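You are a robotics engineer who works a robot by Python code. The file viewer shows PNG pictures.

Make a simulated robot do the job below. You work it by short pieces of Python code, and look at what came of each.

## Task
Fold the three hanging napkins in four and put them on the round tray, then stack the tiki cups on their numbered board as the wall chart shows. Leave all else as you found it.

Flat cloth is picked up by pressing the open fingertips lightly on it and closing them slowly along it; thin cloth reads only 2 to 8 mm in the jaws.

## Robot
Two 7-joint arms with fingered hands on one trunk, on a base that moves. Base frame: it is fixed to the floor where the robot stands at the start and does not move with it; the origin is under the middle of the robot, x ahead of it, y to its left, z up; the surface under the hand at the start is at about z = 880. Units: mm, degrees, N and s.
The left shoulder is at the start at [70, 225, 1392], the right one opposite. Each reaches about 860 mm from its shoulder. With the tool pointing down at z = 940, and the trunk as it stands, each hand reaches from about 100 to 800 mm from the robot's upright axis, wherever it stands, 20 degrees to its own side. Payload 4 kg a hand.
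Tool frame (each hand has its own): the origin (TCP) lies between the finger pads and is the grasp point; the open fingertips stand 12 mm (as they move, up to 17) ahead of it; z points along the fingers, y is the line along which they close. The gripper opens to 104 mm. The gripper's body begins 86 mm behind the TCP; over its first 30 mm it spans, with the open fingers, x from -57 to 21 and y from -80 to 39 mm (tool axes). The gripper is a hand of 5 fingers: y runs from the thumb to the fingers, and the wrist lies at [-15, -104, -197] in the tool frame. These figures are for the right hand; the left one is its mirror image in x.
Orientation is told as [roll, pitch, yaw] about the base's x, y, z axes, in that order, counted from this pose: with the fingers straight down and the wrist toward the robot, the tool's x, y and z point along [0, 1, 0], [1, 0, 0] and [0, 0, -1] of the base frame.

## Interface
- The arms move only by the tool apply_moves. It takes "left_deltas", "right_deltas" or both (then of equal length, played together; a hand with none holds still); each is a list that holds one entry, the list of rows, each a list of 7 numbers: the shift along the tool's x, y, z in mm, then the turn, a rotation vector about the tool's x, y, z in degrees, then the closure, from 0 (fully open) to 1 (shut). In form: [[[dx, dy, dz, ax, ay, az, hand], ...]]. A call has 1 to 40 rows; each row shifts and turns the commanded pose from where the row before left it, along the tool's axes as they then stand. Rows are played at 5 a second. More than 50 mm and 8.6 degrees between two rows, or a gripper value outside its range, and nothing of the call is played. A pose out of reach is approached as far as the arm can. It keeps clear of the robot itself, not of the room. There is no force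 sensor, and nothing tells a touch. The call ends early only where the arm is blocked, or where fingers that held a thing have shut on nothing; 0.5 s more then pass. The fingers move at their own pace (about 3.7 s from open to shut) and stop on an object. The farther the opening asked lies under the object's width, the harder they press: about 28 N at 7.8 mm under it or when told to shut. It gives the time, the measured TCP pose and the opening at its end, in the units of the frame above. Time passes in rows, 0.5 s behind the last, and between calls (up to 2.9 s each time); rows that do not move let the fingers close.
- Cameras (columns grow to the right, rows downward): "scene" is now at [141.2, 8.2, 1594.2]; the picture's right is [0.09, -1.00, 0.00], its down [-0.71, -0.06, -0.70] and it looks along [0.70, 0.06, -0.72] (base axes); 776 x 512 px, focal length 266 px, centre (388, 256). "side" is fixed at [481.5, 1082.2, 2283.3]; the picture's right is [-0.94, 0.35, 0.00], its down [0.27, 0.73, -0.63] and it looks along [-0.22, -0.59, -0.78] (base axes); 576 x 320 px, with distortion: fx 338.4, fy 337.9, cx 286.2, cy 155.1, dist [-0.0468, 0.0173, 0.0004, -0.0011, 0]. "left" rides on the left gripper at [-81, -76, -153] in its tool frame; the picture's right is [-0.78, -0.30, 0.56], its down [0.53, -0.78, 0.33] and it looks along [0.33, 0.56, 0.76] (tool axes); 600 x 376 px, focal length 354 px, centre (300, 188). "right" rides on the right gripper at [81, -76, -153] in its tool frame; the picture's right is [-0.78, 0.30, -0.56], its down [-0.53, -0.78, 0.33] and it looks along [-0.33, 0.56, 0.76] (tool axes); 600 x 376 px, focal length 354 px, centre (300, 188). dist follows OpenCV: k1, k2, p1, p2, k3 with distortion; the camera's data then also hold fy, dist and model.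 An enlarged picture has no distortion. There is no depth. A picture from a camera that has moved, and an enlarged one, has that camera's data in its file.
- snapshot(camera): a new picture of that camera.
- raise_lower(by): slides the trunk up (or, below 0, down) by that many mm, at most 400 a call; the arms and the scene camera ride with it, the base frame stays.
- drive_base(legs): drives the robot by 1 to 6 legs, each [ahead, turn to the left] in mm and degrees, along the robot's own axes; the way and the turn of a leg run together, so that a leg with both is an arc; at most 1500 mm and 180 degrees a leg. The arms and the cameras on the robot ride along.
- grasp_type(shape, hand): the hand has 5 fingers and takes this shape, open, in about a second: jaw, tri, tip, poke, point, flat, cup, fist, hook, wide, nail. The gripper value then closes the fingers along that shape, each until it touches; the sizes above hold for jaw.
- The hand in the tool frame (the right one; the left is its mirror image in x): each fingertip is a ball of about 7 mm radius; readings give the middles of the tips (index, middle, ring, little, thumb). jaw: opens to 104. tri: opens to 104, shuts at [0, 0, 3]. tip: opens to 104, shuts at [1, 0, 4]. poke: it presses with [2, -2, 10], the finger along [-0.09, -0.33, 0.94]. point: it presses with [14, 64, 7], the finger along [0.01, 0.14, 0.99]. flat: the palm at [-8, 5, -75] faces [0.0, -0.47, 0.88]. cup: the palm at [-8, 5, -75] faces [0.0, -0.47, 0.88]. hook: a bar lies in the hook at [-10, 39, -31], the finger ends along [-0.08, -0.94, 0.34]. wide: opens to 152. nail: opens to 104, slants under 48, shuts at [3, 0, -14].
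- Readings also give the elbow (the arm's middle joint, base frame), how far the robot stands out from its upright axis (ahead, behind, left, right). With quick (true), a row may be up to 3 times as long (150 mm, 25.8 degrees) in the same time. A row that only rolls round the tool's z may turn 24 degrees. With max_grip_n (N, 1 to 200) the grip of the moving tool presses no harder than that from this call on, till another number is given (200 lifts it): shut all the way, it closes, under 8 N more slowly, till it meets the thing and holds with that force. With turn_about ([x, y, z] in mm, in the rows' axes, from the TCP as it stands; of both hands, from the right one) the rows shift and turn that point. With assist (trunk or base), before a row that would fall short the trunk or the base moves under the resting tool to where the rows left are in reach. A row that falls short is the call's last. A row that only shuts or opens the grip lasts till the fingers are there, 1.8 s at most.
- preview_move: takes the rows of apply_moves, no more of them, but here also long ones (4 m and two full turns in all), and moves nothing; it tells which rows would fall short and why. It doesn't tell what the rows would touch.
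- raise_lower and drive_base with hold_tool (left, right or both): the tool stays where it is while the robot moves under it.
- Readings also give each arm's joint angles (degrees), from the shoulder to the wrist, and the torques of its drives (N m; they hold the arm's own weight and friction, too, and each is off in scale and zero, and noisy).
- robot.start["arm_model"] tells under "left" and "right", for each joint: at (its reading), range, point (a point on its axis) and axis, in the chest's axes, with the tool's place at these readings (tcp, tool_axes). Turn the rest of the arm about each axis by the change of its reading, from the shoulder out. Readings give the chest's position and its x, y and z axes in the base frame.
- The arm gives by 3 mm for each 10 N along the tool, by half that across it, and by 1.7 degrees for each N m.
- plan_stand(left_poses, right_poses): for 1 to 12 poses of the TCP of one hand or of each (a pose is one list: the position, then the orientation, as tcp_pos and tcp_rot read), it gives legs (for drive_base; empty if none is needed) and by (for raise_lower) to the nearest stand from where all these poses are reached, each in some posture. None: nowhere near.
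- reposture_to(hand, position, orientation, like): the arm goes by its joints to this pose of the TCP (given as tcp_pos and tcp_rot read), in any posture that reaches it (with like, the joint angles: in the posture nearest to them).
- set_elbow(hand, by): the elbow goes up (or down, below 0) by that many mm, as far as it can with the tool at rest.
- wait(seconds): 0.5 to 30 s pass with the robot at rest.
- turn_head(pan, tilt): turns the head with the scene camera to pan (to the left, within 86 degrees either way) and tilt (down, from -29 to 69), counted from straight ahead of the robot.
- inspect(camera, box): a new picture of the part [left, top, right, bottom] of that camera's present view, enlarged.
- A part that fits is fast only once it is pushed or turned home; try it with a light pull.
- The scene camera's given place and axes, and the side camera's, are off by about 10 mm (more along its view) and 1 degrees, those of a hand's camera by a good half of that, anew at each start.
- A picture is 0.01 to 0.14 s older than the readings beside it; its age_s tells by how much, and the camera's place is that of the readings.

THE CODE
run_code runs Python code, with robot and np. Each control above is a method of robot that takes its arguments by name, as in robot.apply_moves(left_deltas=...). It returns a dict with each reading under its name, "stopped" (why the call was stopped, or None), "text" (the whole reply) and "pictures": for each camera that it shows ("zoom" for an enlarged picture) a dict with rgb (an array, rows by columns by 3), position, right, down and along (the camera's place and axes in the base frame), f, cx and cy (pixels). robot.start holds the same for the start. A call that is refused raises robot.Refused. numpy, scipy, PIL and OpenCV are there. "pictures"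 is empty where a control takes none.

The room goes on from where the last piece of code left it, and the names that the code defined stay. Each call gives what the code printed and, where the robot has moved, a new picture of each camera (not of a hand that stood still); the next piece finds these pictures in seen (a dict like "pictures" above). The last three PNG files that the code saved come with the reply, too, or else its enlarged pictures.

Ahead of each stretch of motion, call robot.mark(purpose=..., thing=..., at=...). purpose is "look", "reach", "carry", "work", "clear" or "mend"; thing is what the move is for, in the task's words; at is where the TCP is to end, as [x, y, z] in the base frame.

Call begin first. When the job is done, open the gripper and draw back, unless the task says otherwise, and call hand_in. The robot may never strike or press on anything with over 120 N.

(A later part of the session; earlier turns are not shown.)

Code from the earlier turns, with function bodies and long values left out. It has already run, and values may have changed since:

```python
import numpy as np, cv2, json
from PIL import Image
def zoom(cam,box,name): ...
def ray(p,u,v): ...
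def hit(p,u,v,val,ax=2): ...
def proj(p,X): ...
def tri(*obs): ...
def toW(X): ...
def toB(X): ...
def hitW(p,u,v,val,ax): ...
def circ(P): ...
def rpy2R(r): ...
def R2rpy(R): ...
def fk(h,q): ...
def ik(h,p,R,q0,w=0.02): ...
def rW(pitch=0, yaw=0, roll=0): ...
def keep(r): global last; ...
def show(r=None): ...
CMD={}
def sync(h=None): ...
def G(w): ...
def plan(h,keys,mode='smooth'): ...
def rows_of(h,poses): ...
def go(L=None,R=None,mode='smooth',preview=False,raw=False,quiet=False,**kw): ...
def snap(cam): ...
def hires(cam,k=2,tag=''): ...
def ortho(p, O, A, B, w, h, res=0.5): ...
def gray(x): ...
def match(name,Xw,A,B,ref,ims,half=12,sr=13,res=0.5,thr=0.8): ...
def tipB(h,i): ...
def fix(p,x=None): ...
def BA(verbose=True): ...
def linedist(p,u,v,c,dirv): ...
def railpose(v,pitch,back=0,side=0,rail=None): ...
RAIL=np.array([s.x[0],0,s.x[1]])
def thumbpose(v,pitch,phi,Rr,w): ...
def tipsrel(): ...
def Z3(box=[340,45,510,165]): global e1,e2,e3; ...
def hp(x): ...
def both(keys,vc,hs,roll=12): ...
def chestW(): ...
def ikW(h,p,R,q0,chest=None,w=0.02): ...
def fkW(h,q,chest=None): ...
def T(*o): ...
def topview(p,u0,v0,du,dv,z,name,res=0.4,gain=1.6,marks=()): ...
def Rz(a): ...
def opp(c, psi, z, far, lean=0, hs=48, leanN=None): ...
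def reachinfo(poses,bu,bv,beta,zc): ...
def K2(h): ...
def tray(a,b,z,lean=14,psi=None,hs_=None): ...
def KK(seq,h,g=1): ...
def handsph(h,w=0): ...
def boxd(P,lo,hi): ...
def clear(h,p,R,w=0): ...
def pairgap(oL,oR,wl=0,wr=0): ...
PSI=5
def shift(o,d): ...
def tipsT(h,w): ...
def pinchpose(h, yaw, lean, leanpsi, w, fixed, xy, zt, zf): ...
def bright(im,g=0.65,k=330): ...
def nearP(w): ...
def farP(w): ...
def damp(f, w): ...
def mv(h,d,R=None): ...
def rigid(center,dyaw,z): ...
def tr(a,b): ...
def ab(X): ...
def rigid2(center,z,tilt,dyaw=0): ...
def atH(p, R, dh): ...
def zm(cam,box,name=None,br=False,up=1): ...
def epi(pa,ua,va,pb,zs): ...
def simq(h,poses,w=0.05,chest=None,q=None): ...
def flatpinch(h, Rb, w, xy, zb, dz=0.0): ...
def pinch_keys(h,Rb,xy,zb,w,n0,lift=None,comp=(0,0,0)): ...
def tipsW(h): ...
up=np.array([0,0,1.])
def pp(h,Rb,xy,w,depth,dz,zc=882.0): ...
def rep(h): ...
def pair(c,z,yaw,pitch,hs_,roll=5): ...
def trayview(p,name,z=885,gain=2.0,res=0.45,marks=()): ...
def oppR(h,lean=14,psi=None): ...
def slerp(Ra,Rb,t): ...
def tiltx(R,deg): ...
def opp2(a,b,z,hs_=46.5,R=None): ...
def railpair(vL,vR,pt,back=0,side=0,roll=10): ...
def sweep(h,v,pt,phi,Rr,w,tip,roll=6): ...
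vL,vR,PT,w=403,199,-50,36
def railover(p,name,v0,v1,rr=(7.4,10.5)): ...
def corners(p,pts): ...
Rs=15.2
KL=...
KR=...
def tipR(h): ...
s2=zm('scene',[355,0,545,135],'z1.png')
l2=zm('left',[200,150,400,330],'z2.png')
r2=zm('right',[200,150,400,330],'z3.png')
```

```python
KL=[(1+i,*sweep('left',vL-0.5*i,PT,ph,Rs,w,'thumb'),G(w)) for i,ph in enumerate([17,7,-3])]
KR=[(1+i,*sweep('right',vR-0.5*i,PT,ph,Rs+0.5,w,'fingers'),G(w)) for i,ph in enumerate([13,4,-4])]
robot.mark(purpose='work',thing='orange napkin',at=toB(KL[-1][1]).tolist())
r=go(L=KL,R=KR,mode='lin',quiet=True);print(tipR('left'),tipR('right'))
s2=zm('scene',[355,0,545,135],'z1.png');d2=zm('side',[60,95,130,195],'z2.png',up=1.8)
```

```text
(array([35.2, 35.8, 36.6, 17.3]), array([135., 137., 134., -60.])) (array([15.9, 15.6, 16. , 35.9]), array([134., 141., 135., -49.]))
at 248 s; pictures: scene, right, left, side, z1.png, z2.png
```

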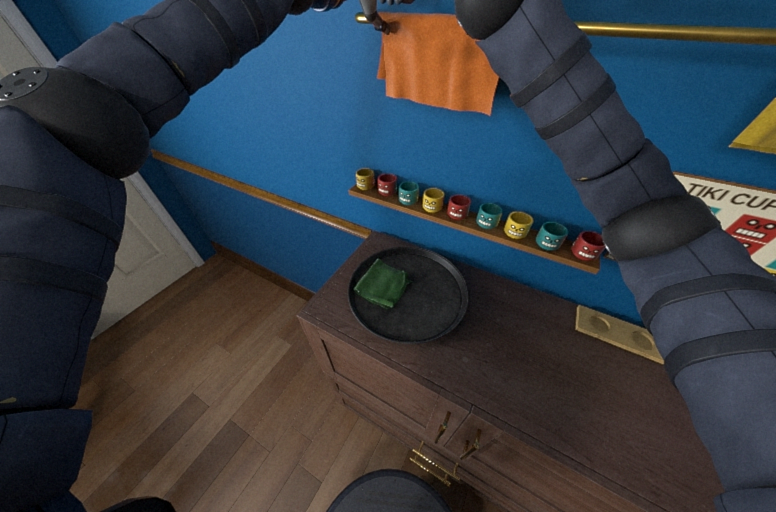

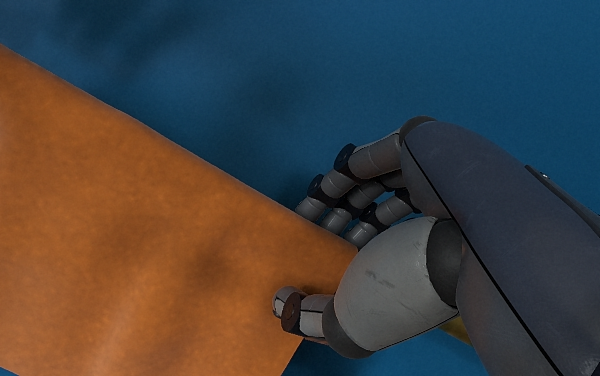

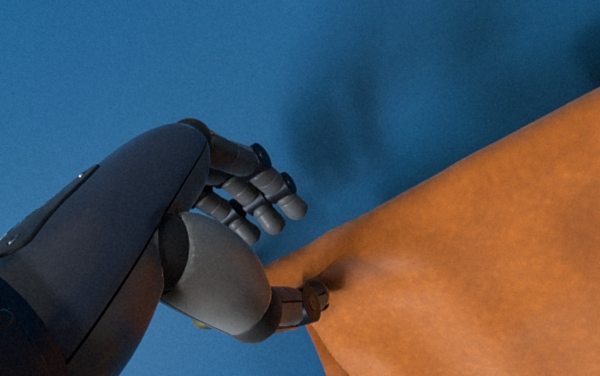

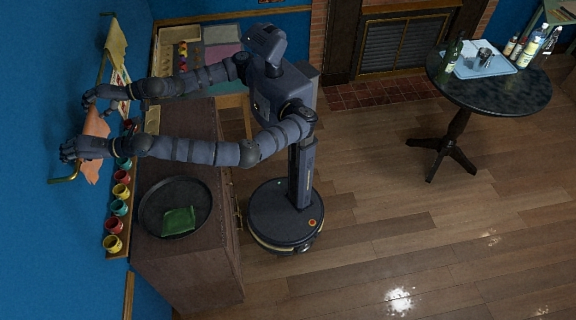

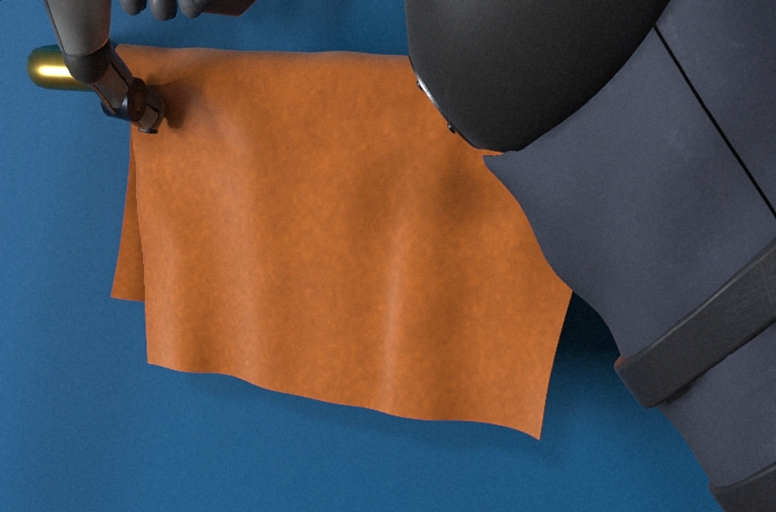

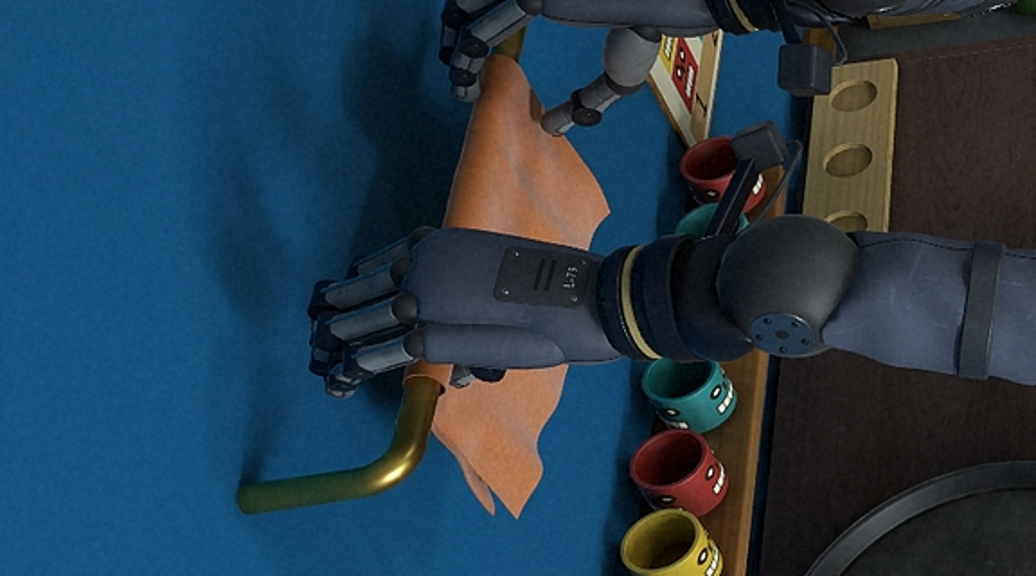

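```python
print('FL',T((s2,148,363),(d2,517/1.8,519/1.8)),'BL',T((s2,111,297),(d2,494/1.8,515/1.8)),'FR',T((s2,540,439),(d2,609/1.8,212/1.8)))
```

```text
FL (array([ 808.6,  414.6, 1348. ]), [0.9, 0.9]) BL (array([ 803.3,  435.5, 1381.2]), [0.3, 0.3]) FR (array([ 789.9,  172.7, 1349.8]), [1.2, 1.2])
at 248 s; pictures: none, as the robot has not moved
```

```python
vL2,vR2=vL-1,vR-1
def rp(h,v,back,pt=PT,side=0): return railpose(v,pt,back,side),rW(pt,0,-6 if h=='left' else 6)
KL=[(2,*sweep('left',vL2,PT,-2,16,26,'thumb'),G(26)),(4,*rp('left',vL2,2.5),G(15)),(6,*rp('left',vL2,2.5),1),(8,*rp('left',vL2,3),1),(17,*rp('left',vL2,20),1),(20,*rp('left',vL2,40),1)]
KR=[(2,*sweep('right',vR2,PT,-3,16,26,'fingers'),G(26)),(4,*rp('right',vR2,3.5),G(15)),(6,*rp('right',vR2,3.5),1),(8,*rp('right',vR2,3.5),1),(17,*rp('right',vR2,20),1),(20,*rp('right',vR2,40),1)]
robot.mark(purpose='reach',thing='orange napkin',at=toB(KL[3][1]).tolist())
r=go(L=KL,R=KR,mode='lin',max_grip_n=10);rep('left');rep('right')
l2=zm('left',[200,150,400,330],'z2.png');r2=zm('right',[200,150,400,330],'z3.png');d2=zm('side',[60,95,130,195],'z1.png',up=1.8)
```

```text
left err [ 0.8  0.5 -0.3] [ 0.1 -0.3  0.3]
right err [-0.2 -0.4  0.2] [0.1 0.4 0.3]
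t 253.5 stopped None
left W [ 771.1  402.5 1506.2] rpyW [ -5.9 -50.3   0.2] w 7.8 q [115.  26. -94.  59.  89. -20.  20.] tips [[-4.1, 8.6, 3.3], [11.8, 5.8, 2.2], [0.2, -5.9, 0.2]]
right W [ 770.   197.6 1506.7] rpyW [  6.1 -49.6   0.2] w 6.2 q [ 91.  10. -48.  84.  -3. -94.  52.] tips [[5.8, 8.7, 3.4], [-11.8, 4.8, 2.9], [1.3, -4.3, -0.2]]
chest W [  90.7    7.9 1326.3] hdg 24.509999999999998
left w 7.8 ez -0.3 erot(tool) [-0.3  0.2 -0.1] tips [[-4.1, 8.6, 3.3], [11.8, 5.8, 2.2], [26.9, 10.8, -0.5], [0.2, -5.9, 0.2]] zW [1504.  1501.5 1506.1 1494.5]
right w 6.2 ez 0.2 erot(tool) [ 0.4  0.2 -0.1] tips [[5.8, 8.7, 3.4], [-11.8, 4.8, 2.9], [-28.6, 6.2, 0.5], [1.3, -4.3, -0.2]] zW [1504.5 1500.7 1502.1 1496.6]
at 254 s; pictures: scene, right, left, side, z2.png, z3.png, z1.png
```

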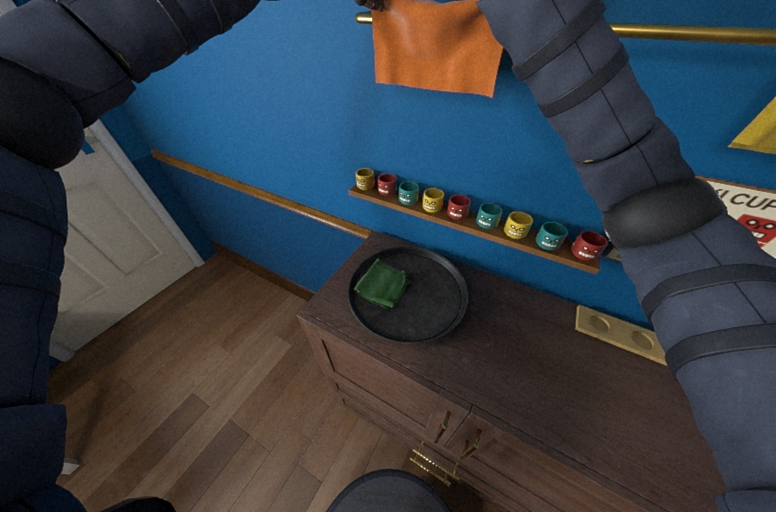

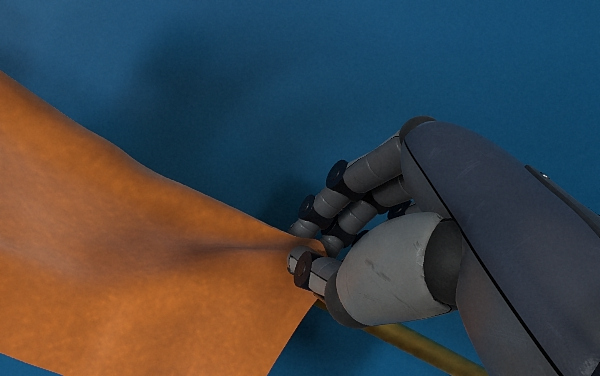

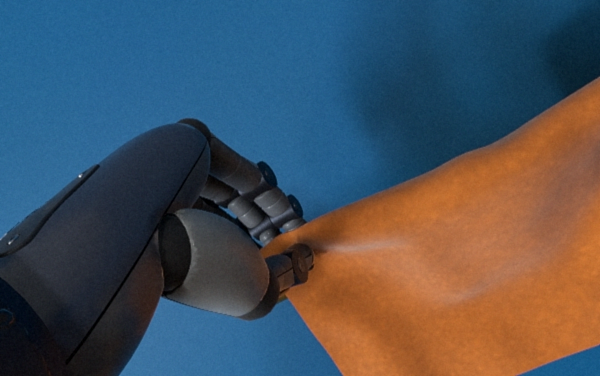

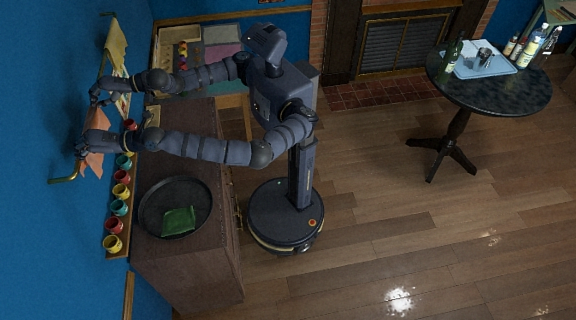

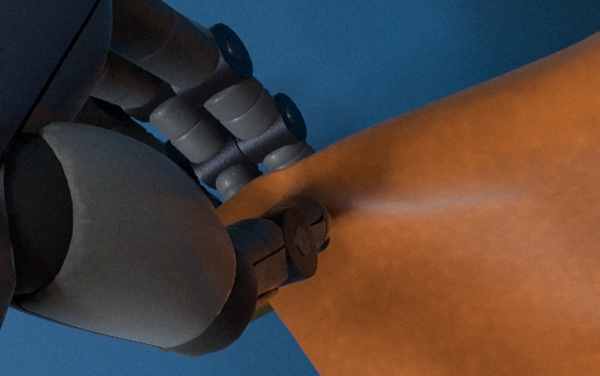

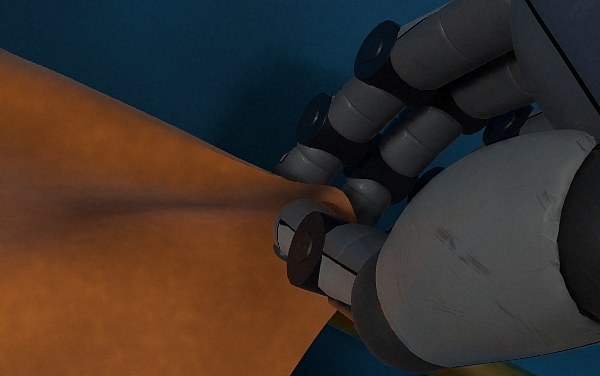

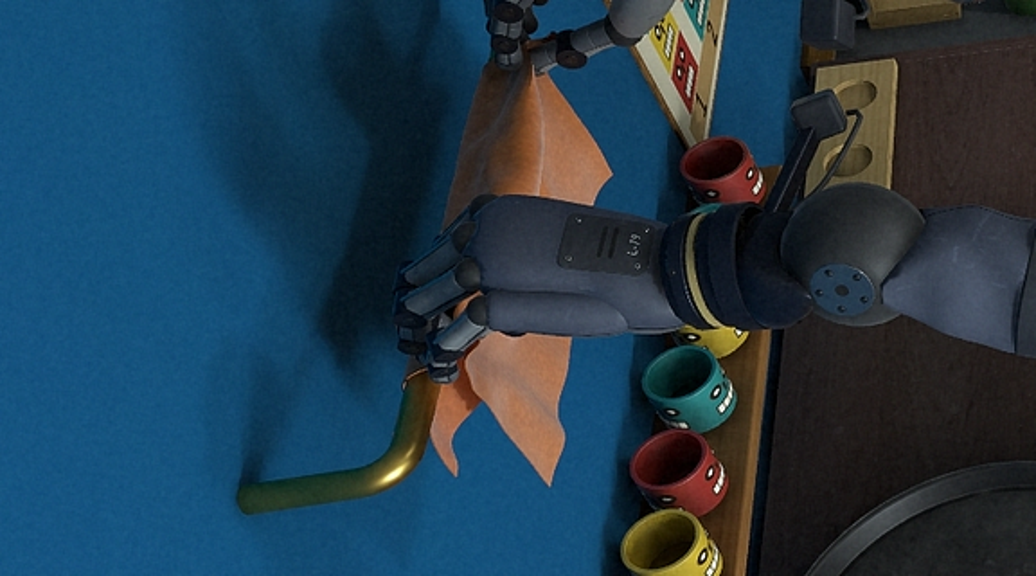

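```python
hsO=102.3;bO=-30
seq=[(5,pair((700,300),1540,0,-50,hsO,6)),(9,pair((645,298),1500,0,-48,hsO,6)),(17,pair((650,270),1270,2,-37,hsO,6)),(25,pair(tr(55,bO),1075,5,-25,hsO,6))]
KL,KR=KK(seq,'left'),KK(seq,'right')
PL,PR=plan('left',KL),plan('right',KR)
print(min(clear('right',*b[:2])[0] for b in PR),simq('right',PR)[:,5].min(),simq('left',PL)[:,5].max(),[round(np.linalg.norm(a[0]-b[0]),1) for a,b in zip(PL,PR)][::4])
pv=go(L=KL,R=KR,preview=True)
if 'every row' in pv['text']:
    robot.mark(purpose='carry',thing='orange napkin',at=toB(KL[-1][1]).tolist())
    r=go(L=KL,R=KR,max_grip_n=14)
    pS=zm('scene',[340,200,520,320],'z1.png',br=True);pD=zm('side',[115,135,205,225],'z3.png',br=True,up=1.5)
```

```text
46 -112.0 -21.0 [np.float64(204.1), np.float64(204.6), np.float64(204.6), np.float64(204.6), np.float64(204.6), np.float64(204.6), np.float64(204.6)]
rows 25 {'left': (np.float64(33.8), np.float64(1.9)), 'right': (np.float64(33.8), np.float64(1.9))}
every row is in reach
left fingertips at the last pose, as now bent (base frame): [[761.0, 208.0, 1076.0], [761.0, 224.0, 1074.0], [766.0, 239.0, 1077.0], [759.0, 257.0, 1084.0], [748.0, 214.0, 1072.0]]
right fingertips at the last pose, as now bent (base frame): [[741.0, 16.0, 1077.0], [737.0, -1.0, 1074.0], [735.0, -19.0, 1075.0], [730.0, -33.0, 1085.0], [728.0, 11.0, 1073.0]]
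left err [ 2.6  0.4 -0.7] [ 0.  -0.5  0.2]
right err [-2.2 -1.1  0.1] [0.1 0.4 0.1]
t 259.6 stopped None
left W [ 706.1  336.3 1074.3] rpyW [ -6.  -25.5   5.2] w 3.4 q [ 81.  31. -98.  87.  23. -33.  78.] tips [[-7.0, 8.3, 4.0], [11.0, 5.0, 3.6], [-0.8, -3.9, 0.6]]
right W [ 719.1  130.9 1075.1] rpyW [  6.1 -24.6   5.1] w 1.6 q [ 32.  18. -36. 109. -13. -83.  56.] tips [[7.0, 9.4, 3.8], [-11.1, 4.4, 3.7], [1.3, -4.5, 0.4]]
chest W [  90.4    8.1 1325.8] hdg 24.509999999999998
at 260 s; pictures: scene, right, left, side, z1.png, z3.png
```

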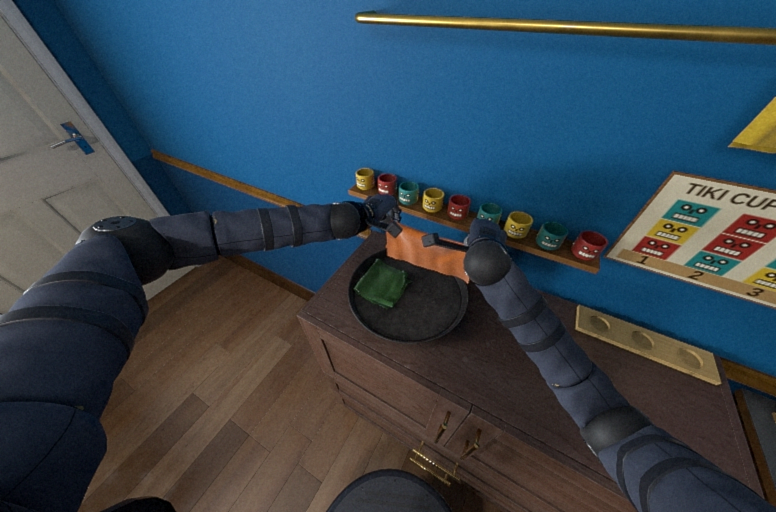

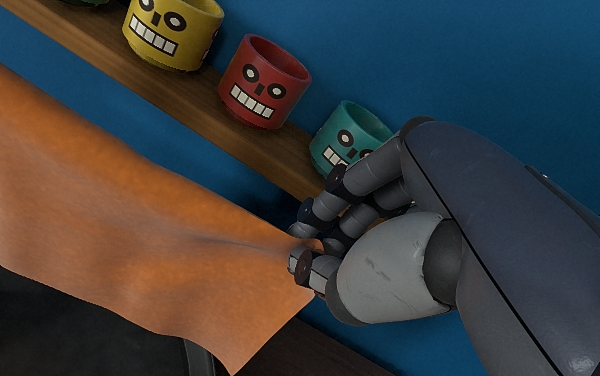

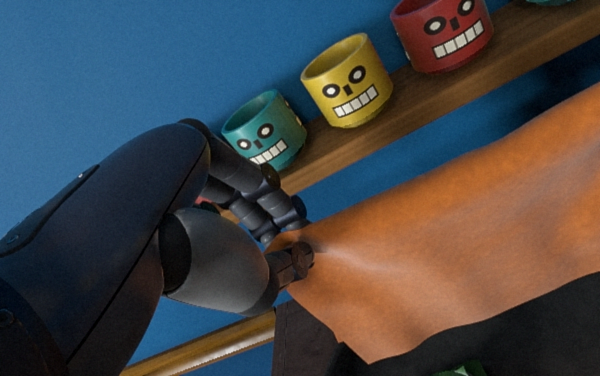

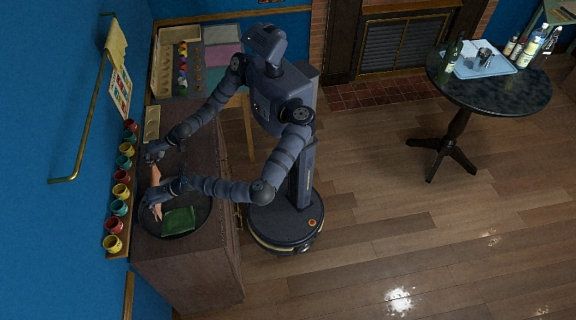

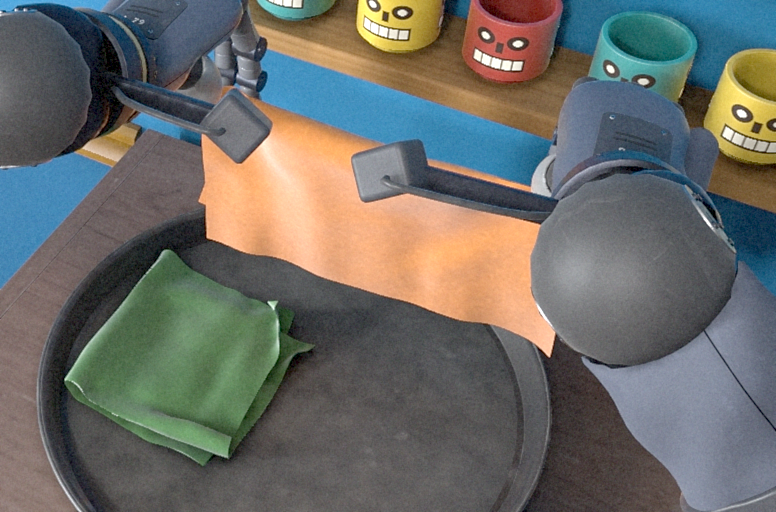

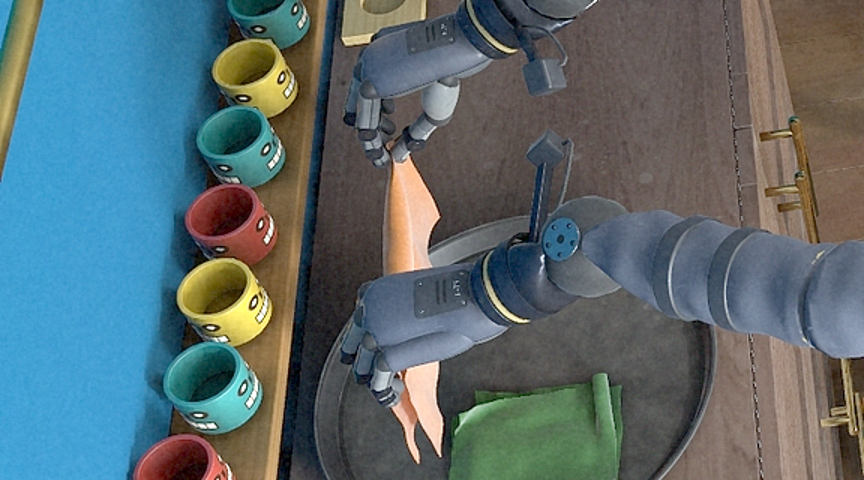

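```python
sync()
pS=zm('scene',[340,200,520,320]);pD=zm('side',[115,135,205,225],'z3.png',br=True,up=1.5)
l2=zm('left',[260,250,460,376],'z2.png');r2=zm('right',[150,250,350,376],'z1.png')
for nm,o in dict(FL=((pS,208,238),(pD,440/1.5,458/1.5)),BL=((pS,201,202),(pD,418/1.5,463/1.5)),FR=((pS,551,357),(pD,440/1.5,217/1.5))).items():
    X,e=T(*o);print(nm,ab(X),e)
print(ab(CMD['left']['p']),ab(CMD['right']['p']))
```

```text
FL [ 54.2  91.6 947.3] [2.9, 2.9]
BL [ 67.2 103.2 966.7] [3.2, 3.2]
FR [  43.8 -155.4  952.5] [1.8, 1.8]
[  57.6   72.5 1074.3] [  52.7 -133.2 1075.1]
at 261 s; pictures: z3.png, z2.png, z1.png
```

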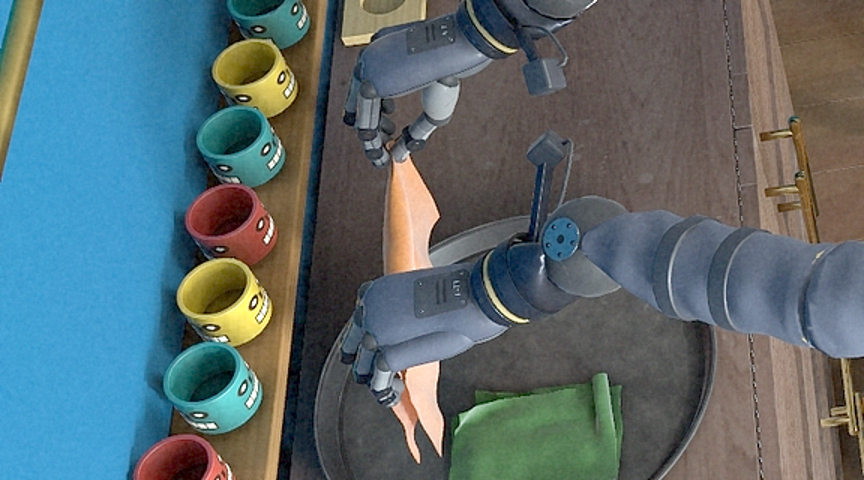

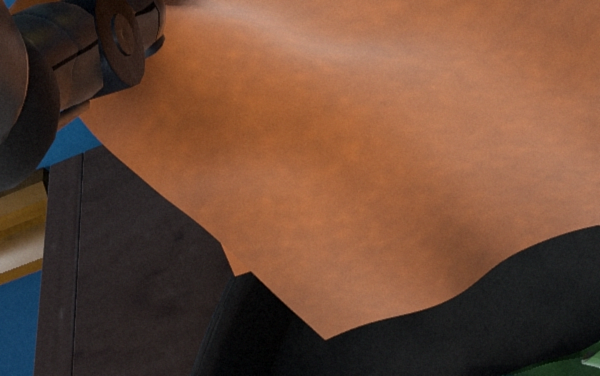

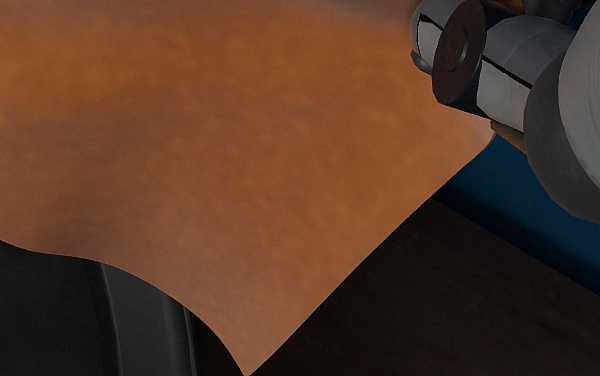

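```python
print(ab(T((pS,208,238),(l2,326,340))[0]),ab(T((pS,201,202),(l2,235,276))[0]))
bO=-35;hsO=102.6
path=[(4,(82,1040)),(6,(72,1018)),(8,(44,990)),(11,(6,955)),(14,(-33,928)),(17,(-56,917))]
seq=[(n,pair(tr(a,bO),z,5,-25,hsO,6)) for n,(a,z) in path]
KL,KR=KK(seq,'left'),KK(seq,'right')
PL,PR=plan('left',KL),plan('right',KR)
print([clear('right',*b[:2]) for b in PR])
pv=go(L=KL,R=KR,preview=True)
```

```text
[ 61.9  93.2 942.3] [ 70.7 103.2 967.4]
[(41, 109, 152), (31, 99, 142), (22, 90, 132), (18, 86, 121), (22, 90, 111), (28, 96, 100), (41, 109, 87), (58, 124, 75), (73, 137, 65), (89, 150, 53), (105, 162, 43), (122, 176, 32), (138, 189, 23), (152, 201, 16), (163, 211, 11), (172, 219, 7), (177, 224, 4)]
rows 17 {'left': (np.float64(21.0), np.float64(0.2)), 'right': (np.float64(21.0), np.float64(0.1))}
every row is in reach
left fingertips at the last pose, as now bent (base frame): [[647.0, 210.0, 918.0], [646.0, 228.0, 916.0], [642.0, 245.0, 916.0], [643.0, 262.0, 926.0], [635.0, 217.0, 915.0]]
right fingertips at the last pose, as now bent (base frame): [[633.0, 20.0, 918.0], [627.0, 2.0, 915.0], [624.0, -15.0, 917.0], [620.0, -30.0, 926.0], [620.0, 15.0, 915.0]]
at 261 s; pictures: scene, side
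```

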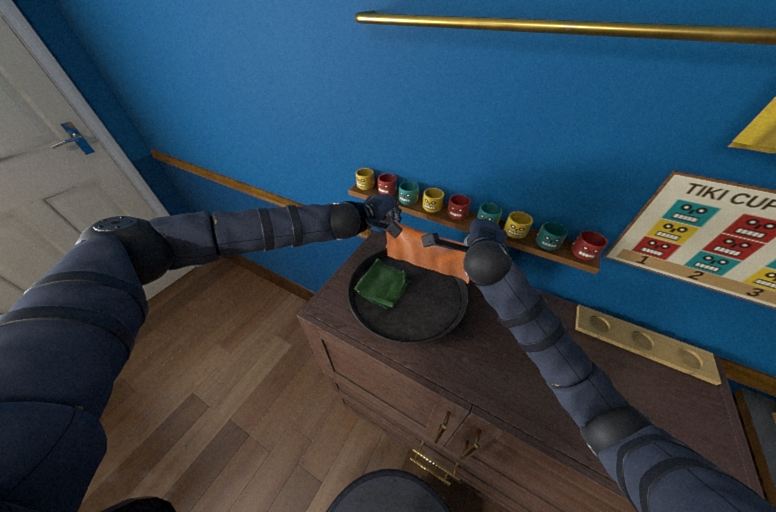

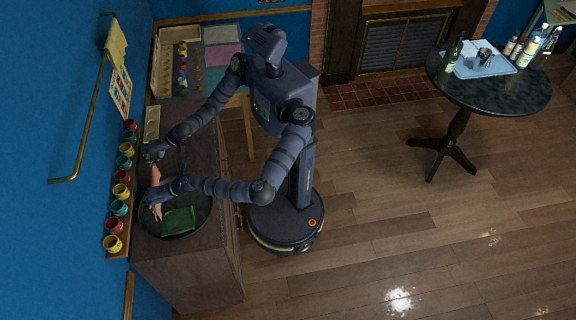

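```python
path[-1]=(17,(-56,919))
seq=[(n,pair(tr(a,bO),z,5,-25,hsO,6)) for n,(a,z) in path]
KL,KR=KK(seq,'left'),KK(seq,'right')
robot.mark(purpose='carry',thing='orange napkin',at=toB(KL[-1][1]).tolist())
r=go(L=KL,R=KR)
pS=zm('scene',[325,235,495,350]);trayview(pS,'t1.png',gain=1.6,marks=[CMD['left']['p'],CMD['right']['p']])
pD=zm('side',[130,160,225,240],'z3.png',br=True,up=1.5)
```

```text
left err [0.2 0.2 0.3] [-0.3 -0.   0.1]
right err [0.1 0.  0.5] [-0.2 -0.2  0.2]
t 264.8 stopped None
left W [593.6 321.7 919.3] rpyW [ -6.3 -25.    5.2] w 3.4 q [ 53.  39. -90.  96. -11. -35.  91.] tips [[-7.0, 8.3, 4.0], [11.0, 5.0, 3.6], [-0.8, -3.9, 0.6]]
right W [611.3 117.1 919.5] rpyW [  5.8 -25.2   5.3] w 1.6 q [  9.  19. -46. 108. -36. -72.  73.] tips [[7.0, 9.4, 3.8], [-11.1, 4.4, 3.7], [1.3, -4.5, 0.4]]
chest W [  90.6    7.9 1326.2] hdg 24.509999999999998
at 265 s; pictures: scene, right, left, side, t1.png, z3.png
```

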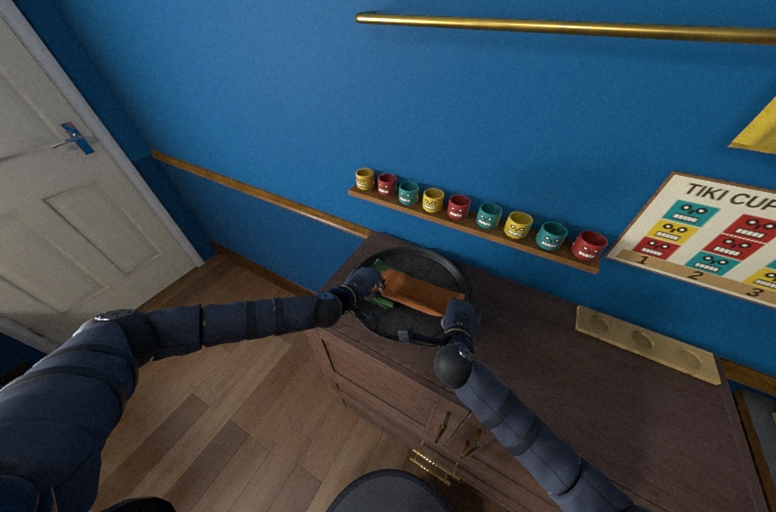

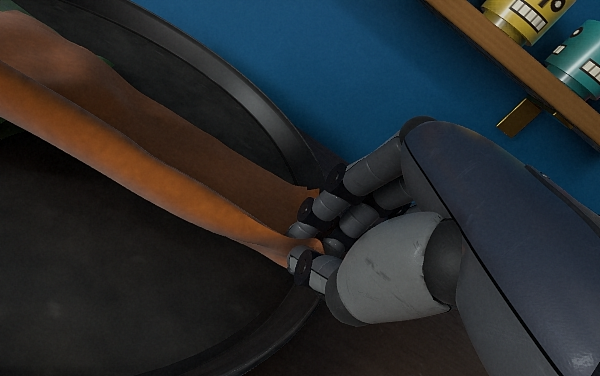

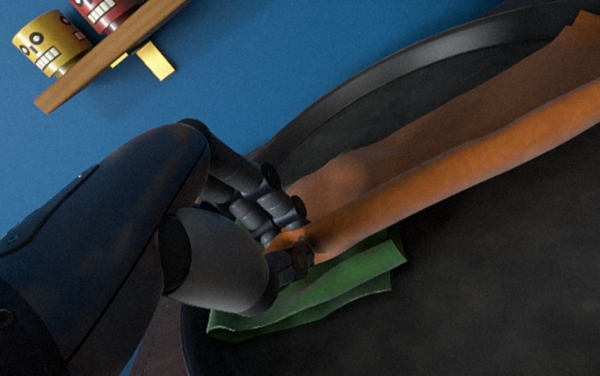

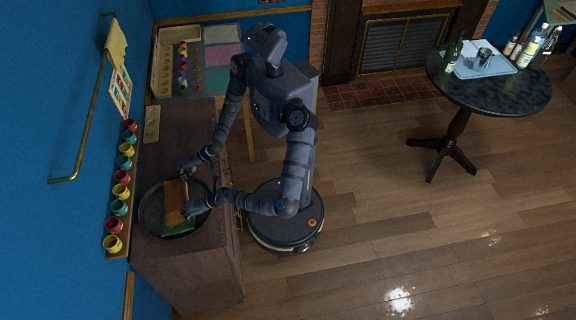

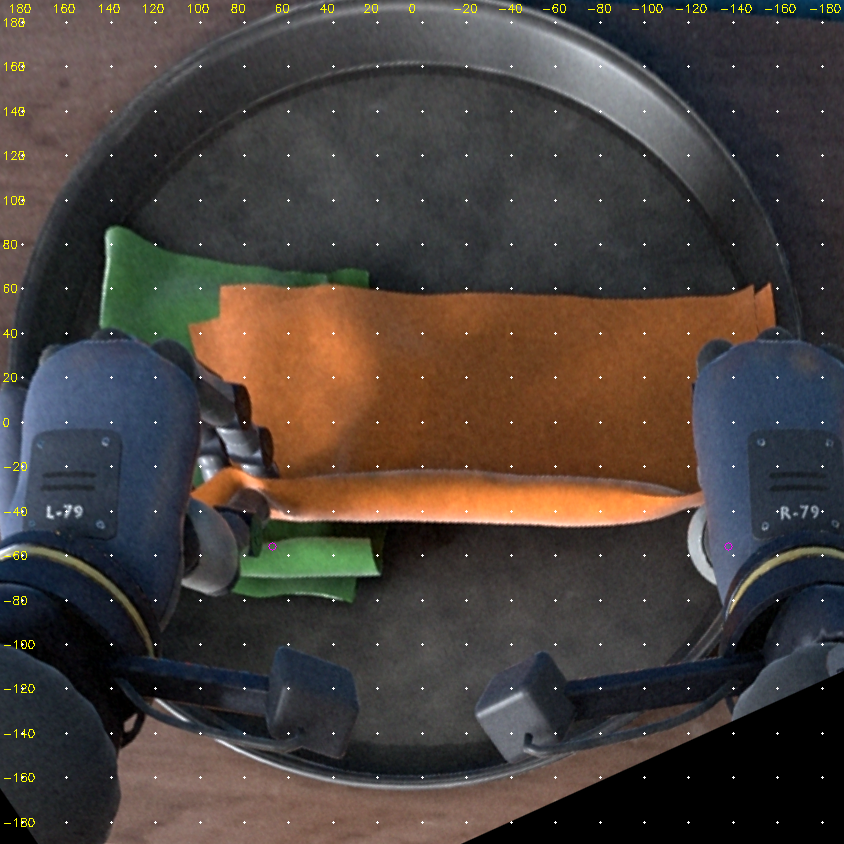

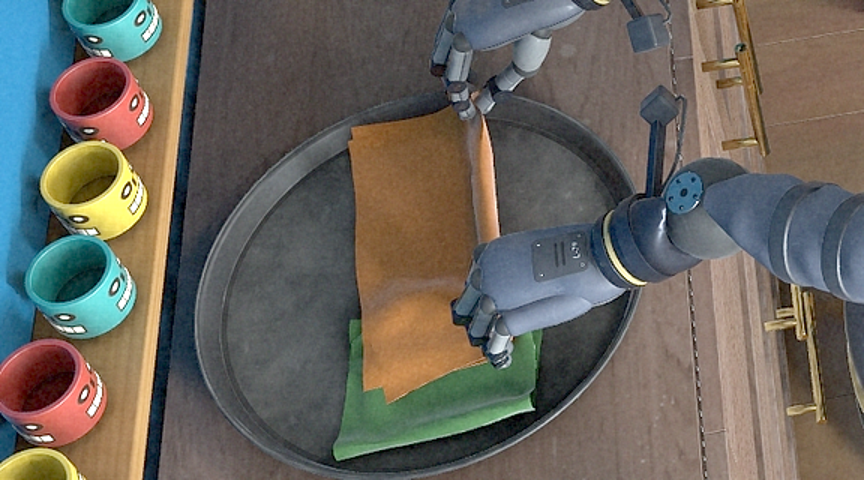

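```python
path=[(3,(-64,918,-19,16)),(5,(-75,919,-13,27)),(7,(-84,926,-9,32)),(10,(-80,962,-6,42))]
KL=[];KR=[]
for n,(a,z,pt,w_) in path:
    o=pair(tr(a,bO),z,5,pt,hsO+(1 if n>7 else 0),6);KL.append((n,*o['left'],G(w_)));KR.append((n,*o['right'],G(w_)))
PL,PR=plan('left',KL),plan('right',KR)
cl=[(clear('left',*a[:2],104*(1-a[2]))[2],clear('right',*b[:2],104*(1-b[2]))[2]) for a,b in zip(PL,PR)];print(cl)
if min(min(c) for c in cl)>=2:
    robot.mark(purpose='clear',thing='orange napkin',at=toB(KL[-1][1]).tolist())
    r=go(L=KL,R=KR)
    pS=zm('scene',[325,235,495,350]);trayview(pS,'t1.png',gain=1.6)
    pR=hires('right',2);pL=hires('left',2)
    trayview(pR,'t2.png',gain=2.2);trayview(pL,'t3.png',gain=1.8)
```

```text
[(31, 4), (30, 3), (30, 2), (31, 1), (29, -1), (26, 1), (26, 6), (35, 17), (49, 33), (58, 43)]
at 265 s; pictures: none, as the robot has not moved
```

```python
path=[(3,(-64,920,-19,16)),(5,(-74,923,-13,27)),(7,(-84,929,-9,32)),(10,(-80,962,-6,42))]
KL=[];KR=[]
for n,(a,z,pt,w_) in path:
    o=pair(tr(a,bO),z,5,pt,hsO+(1 if n>7 else 0),6);KL.append((n,o['left'][0]-[0,0,3*(n<10)],o['left'][1],G(w_)));KR.append((n,*o['right'],G(w_)))
PL,PR=plan('left',KL),plan('right',KR)
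cl=[(clear('left',*a[:2],104*(1-a[2]))[2],clear('right',*b[:2],104*(1-b[2]))[2]) for a,b in zip(PL,PR)];print(cl)
if min(min(c) for c in cl)>=2:
    robot.mark(purpose='clear',thing='orange napkin',at=toB(KL[-1][1]).tolist())
    r=go(L=KL,R=KR)
    pS=zm('scene',[325,235,495,350]);trayview(pS,'t1.png',gain=1.6)
    pR=hires('right',2);pL=hires('left',2)
    trayview(pR,'t2.png',gain=2.2);trayview(pL,'t3.png',gain=1.8)
```

```text
[(31, 4), (30, 4), (29, 4), (31, 3), (30, 3), (27, 5), (26, 9), (35, 19), (49, 34), (58, 43)]
left err [-0.4 -0.2  0.4] [-0.1 -0.1 -0.1]
right err [ 0.6 -0.2 -0.3] [-0.2 -0.1  0.2]
t 267.9 stopped None
left W [569.  320.2 962.4] rpyW [-6.1 -6.1  4.9] w 40.3 q [  75.   40. -103.  102.   32.  -42.   73.] tips [[-6.1, 27.3, 3.6], [10.7, 27.9, 3.3], [-0.1, -28.7, 2.3]]
right W [588.  113.7 961.7] rpyW [ 5.8 -6.1  5.2] w 42.4 q [ 15.  16. -38. 117. -12. -91.  59.] tips [[5.8, 27.9, 3.8], [-11.1, 28.5, 4.1], [0.1, -29.4, 2.6]]
chest W [  90.5    7.9 1326.1] hdg 24.509999999999998
at 268 s; pictures: scene, right, left, side, t1.png, t2.png, t3.png
```

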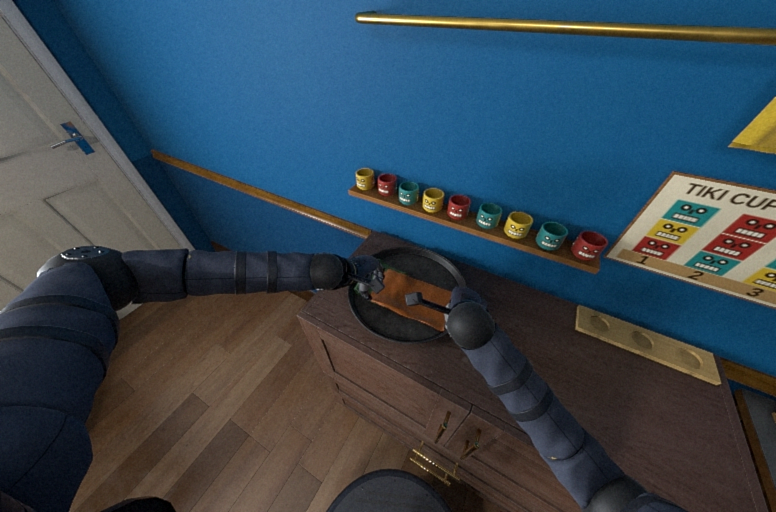

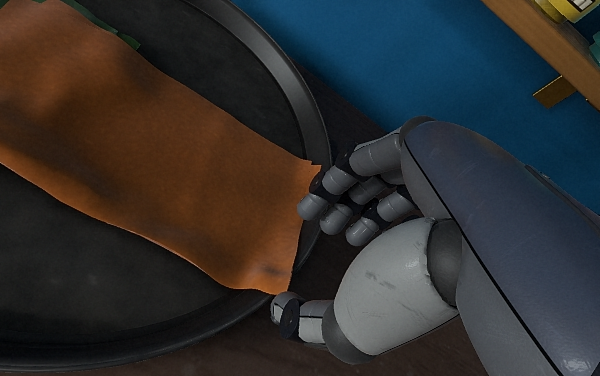

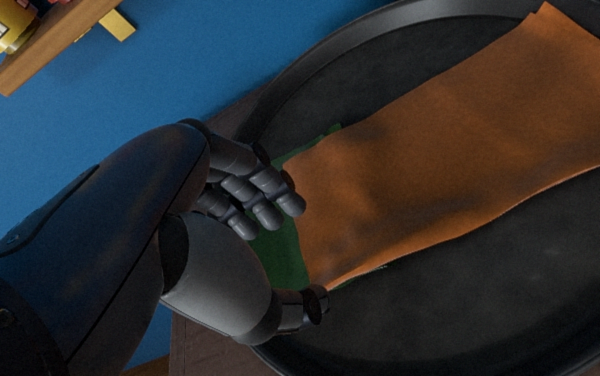

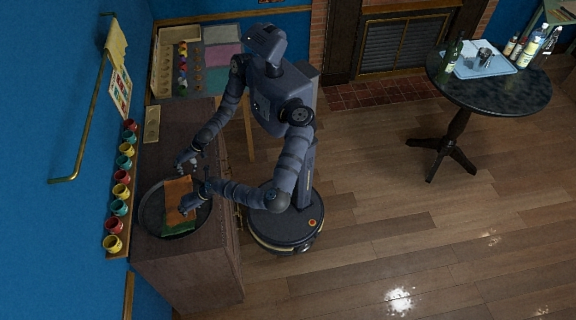

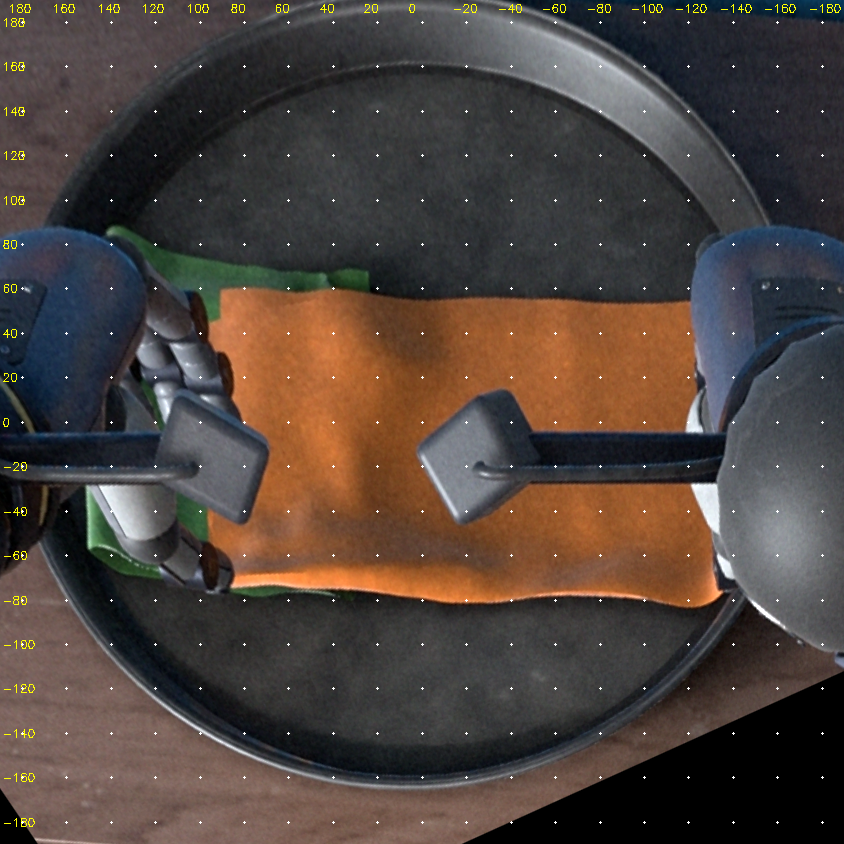

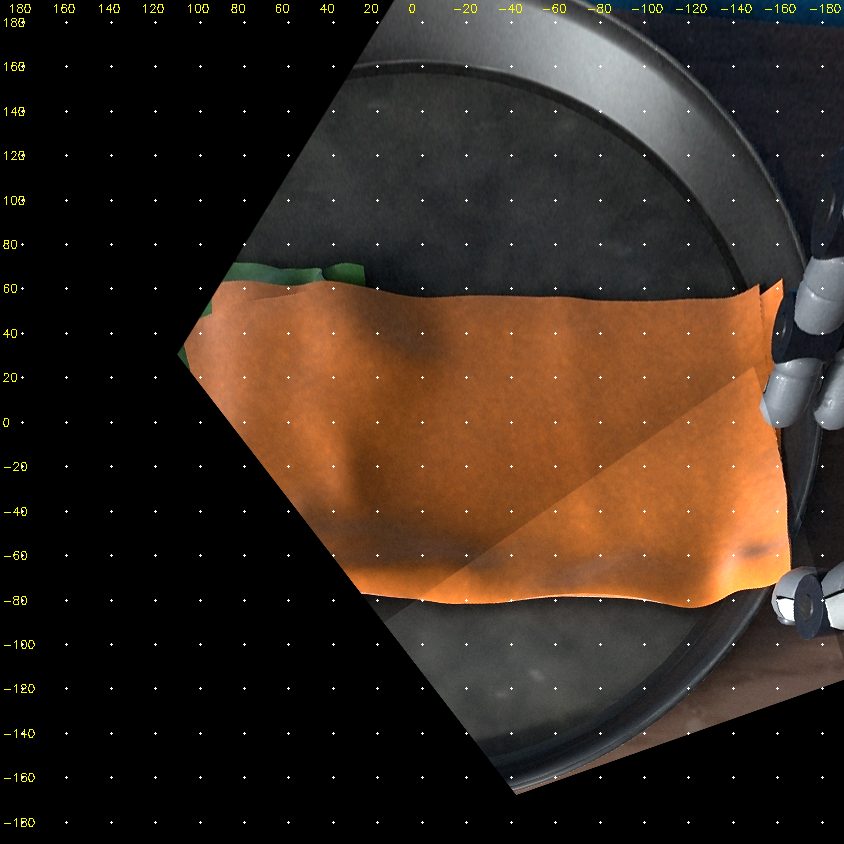

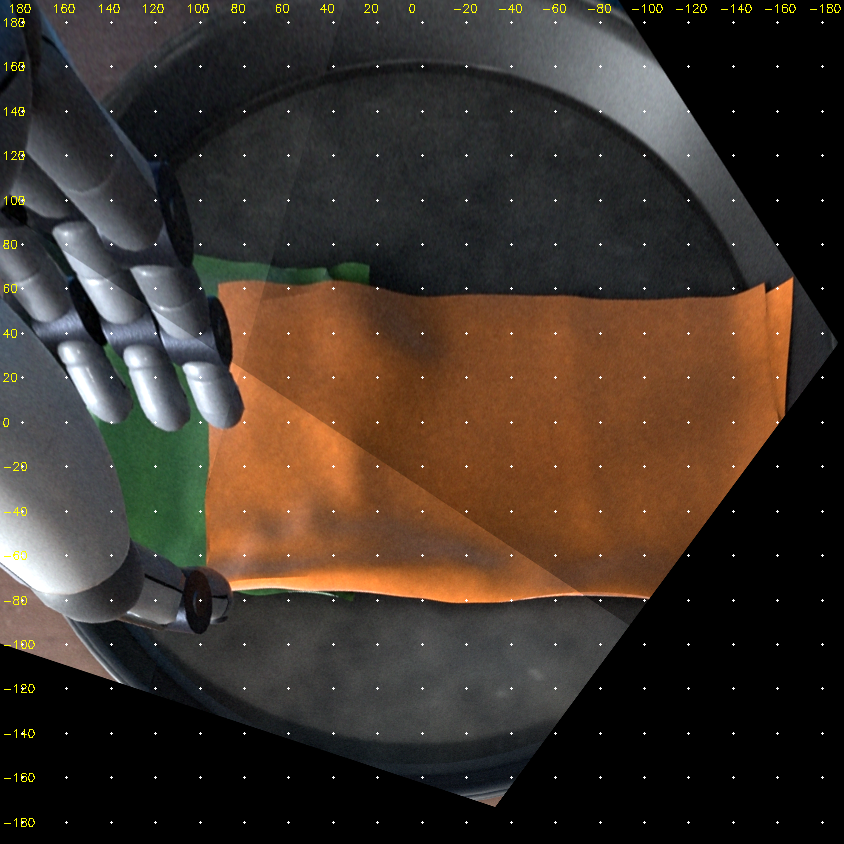

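```python
A2={'left':-60,'right':32};B2={'left':-35,'right':-31.5};w=46;zc2=886.2
psi2=PSI+2.2
o0={h:pp(h,oppR(h,14,psi2),tr(A2[h],B2[h]),w,4.2,0.2,zc2) for h in A2}
K={}
for h in A2:
    s=1 if h=='left' else -1
    mid=tr(-75 if h=='left' else -9,-33+s*72)+[0,0,968]
    K[h]=[(7,mid,slerp(CMD[h]['R'],o0[h][1],0.52),G(w)),(14,o0[h][0]+34*up+Rz(PSI)@[-2*s,s*6,0],o0[h][1],G(w)),(17,o0[h][0]+7*up,o0[h][1],G(w)),(19,o0[h][0],o0[h][1],G(w))]
PL,PR=plan('left',K['left']),plan('right',K['right'])
print([pairgap(a[:2],b[:2],w,w) for a,b in zip(PL,PR)]);print(simq('left',PL)[::3,[3,4,5,7]].T,simq('right',PR)[::3,[3,4,5,7]].T)
pv=go(L=K['left'],R=K['right'],preview=True)
if 'every row' in pv['text']:
    robot.mark(purpose='reach',thing='orange napkin',at=toB(o0['left'][0]).tolist())
    r=go(L=K['left'],R=K['right'],max_grip_n=15,quiet=True)
    rep('left');rep('right')
    pS=zm('scene',[325,235,495,350]);trayview(pS,'t1.png',gain=1.6,marks=[CMD['left']['p'],CMD['right']['p']])
```

```text
[0, 11, 26, 45, 66, 83, 72, 58, 33, 15, 13, 11, 11, 14, 11, 9, 8, 8, 8]
[[101.  98.  93.  84.  75.  70.  68.]
 [ 34.  43.  51.  20.  11.  10.  10.]
 [-39. -23.   1.  16.  26.  27.  27.]
 [  0.   0.   0.   0.   0.   0.   0.]] [[116. 111. 103.  89.  72.  66.  64.]
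 [ -9.   6.  25.  46.  62.  64.  64.]
 [-89. -76. -63. -54. -53. -51. -49.]
 [  0.   0.   0.   0.   0.   0.   0.]]
rows 19 {'left': (np.float64(14.3), np.float64(8.1)), 'right': (np.float64(15.6), np.float64(8.5))}
every row is in reach
left fingertips at the last pose, as now bent (base frame): [[619.0, 88.0, 889.0], [636.0, 87.0, 893.0], [650.0, 86.0, 901.0], [663.0, 84.0, 917.0], [628.0, 145.0, 889.0]]
right fingertips at the last pose, as now bent (base frame): [[714.0, 141.0, 889.0], [730.0, 140.0, 893.0], [746.0, 140.0, 901.0], [758.0, 141.0, 917.0], [718.0, 83.0, 889.0]]
left w 45.5 ez 4.3 erot(tool) [ 0.1 -0.  -0.2] tips [[-6.2, 29.6, 3.1], [10.5, 30.3, 3.8], [26.6, 30.6, -0.4], [1.0, -31.1, 3.0]] zW [887.1 890.5 898.5 886.4]
right w 46.5 ez 4.3 erot(tool) [-0.1 -0.3 -0.1] tips [[5.7, 30.8, 4.2], [-11.4, 30.2, 3.6], [-28.0, 29.6, -0.1], [-1.1, -30.6, 3.6]] zW [886.3 891.  898.7 885.9]
at 272 s; pictures: scene, right, left, side, t1.png
```

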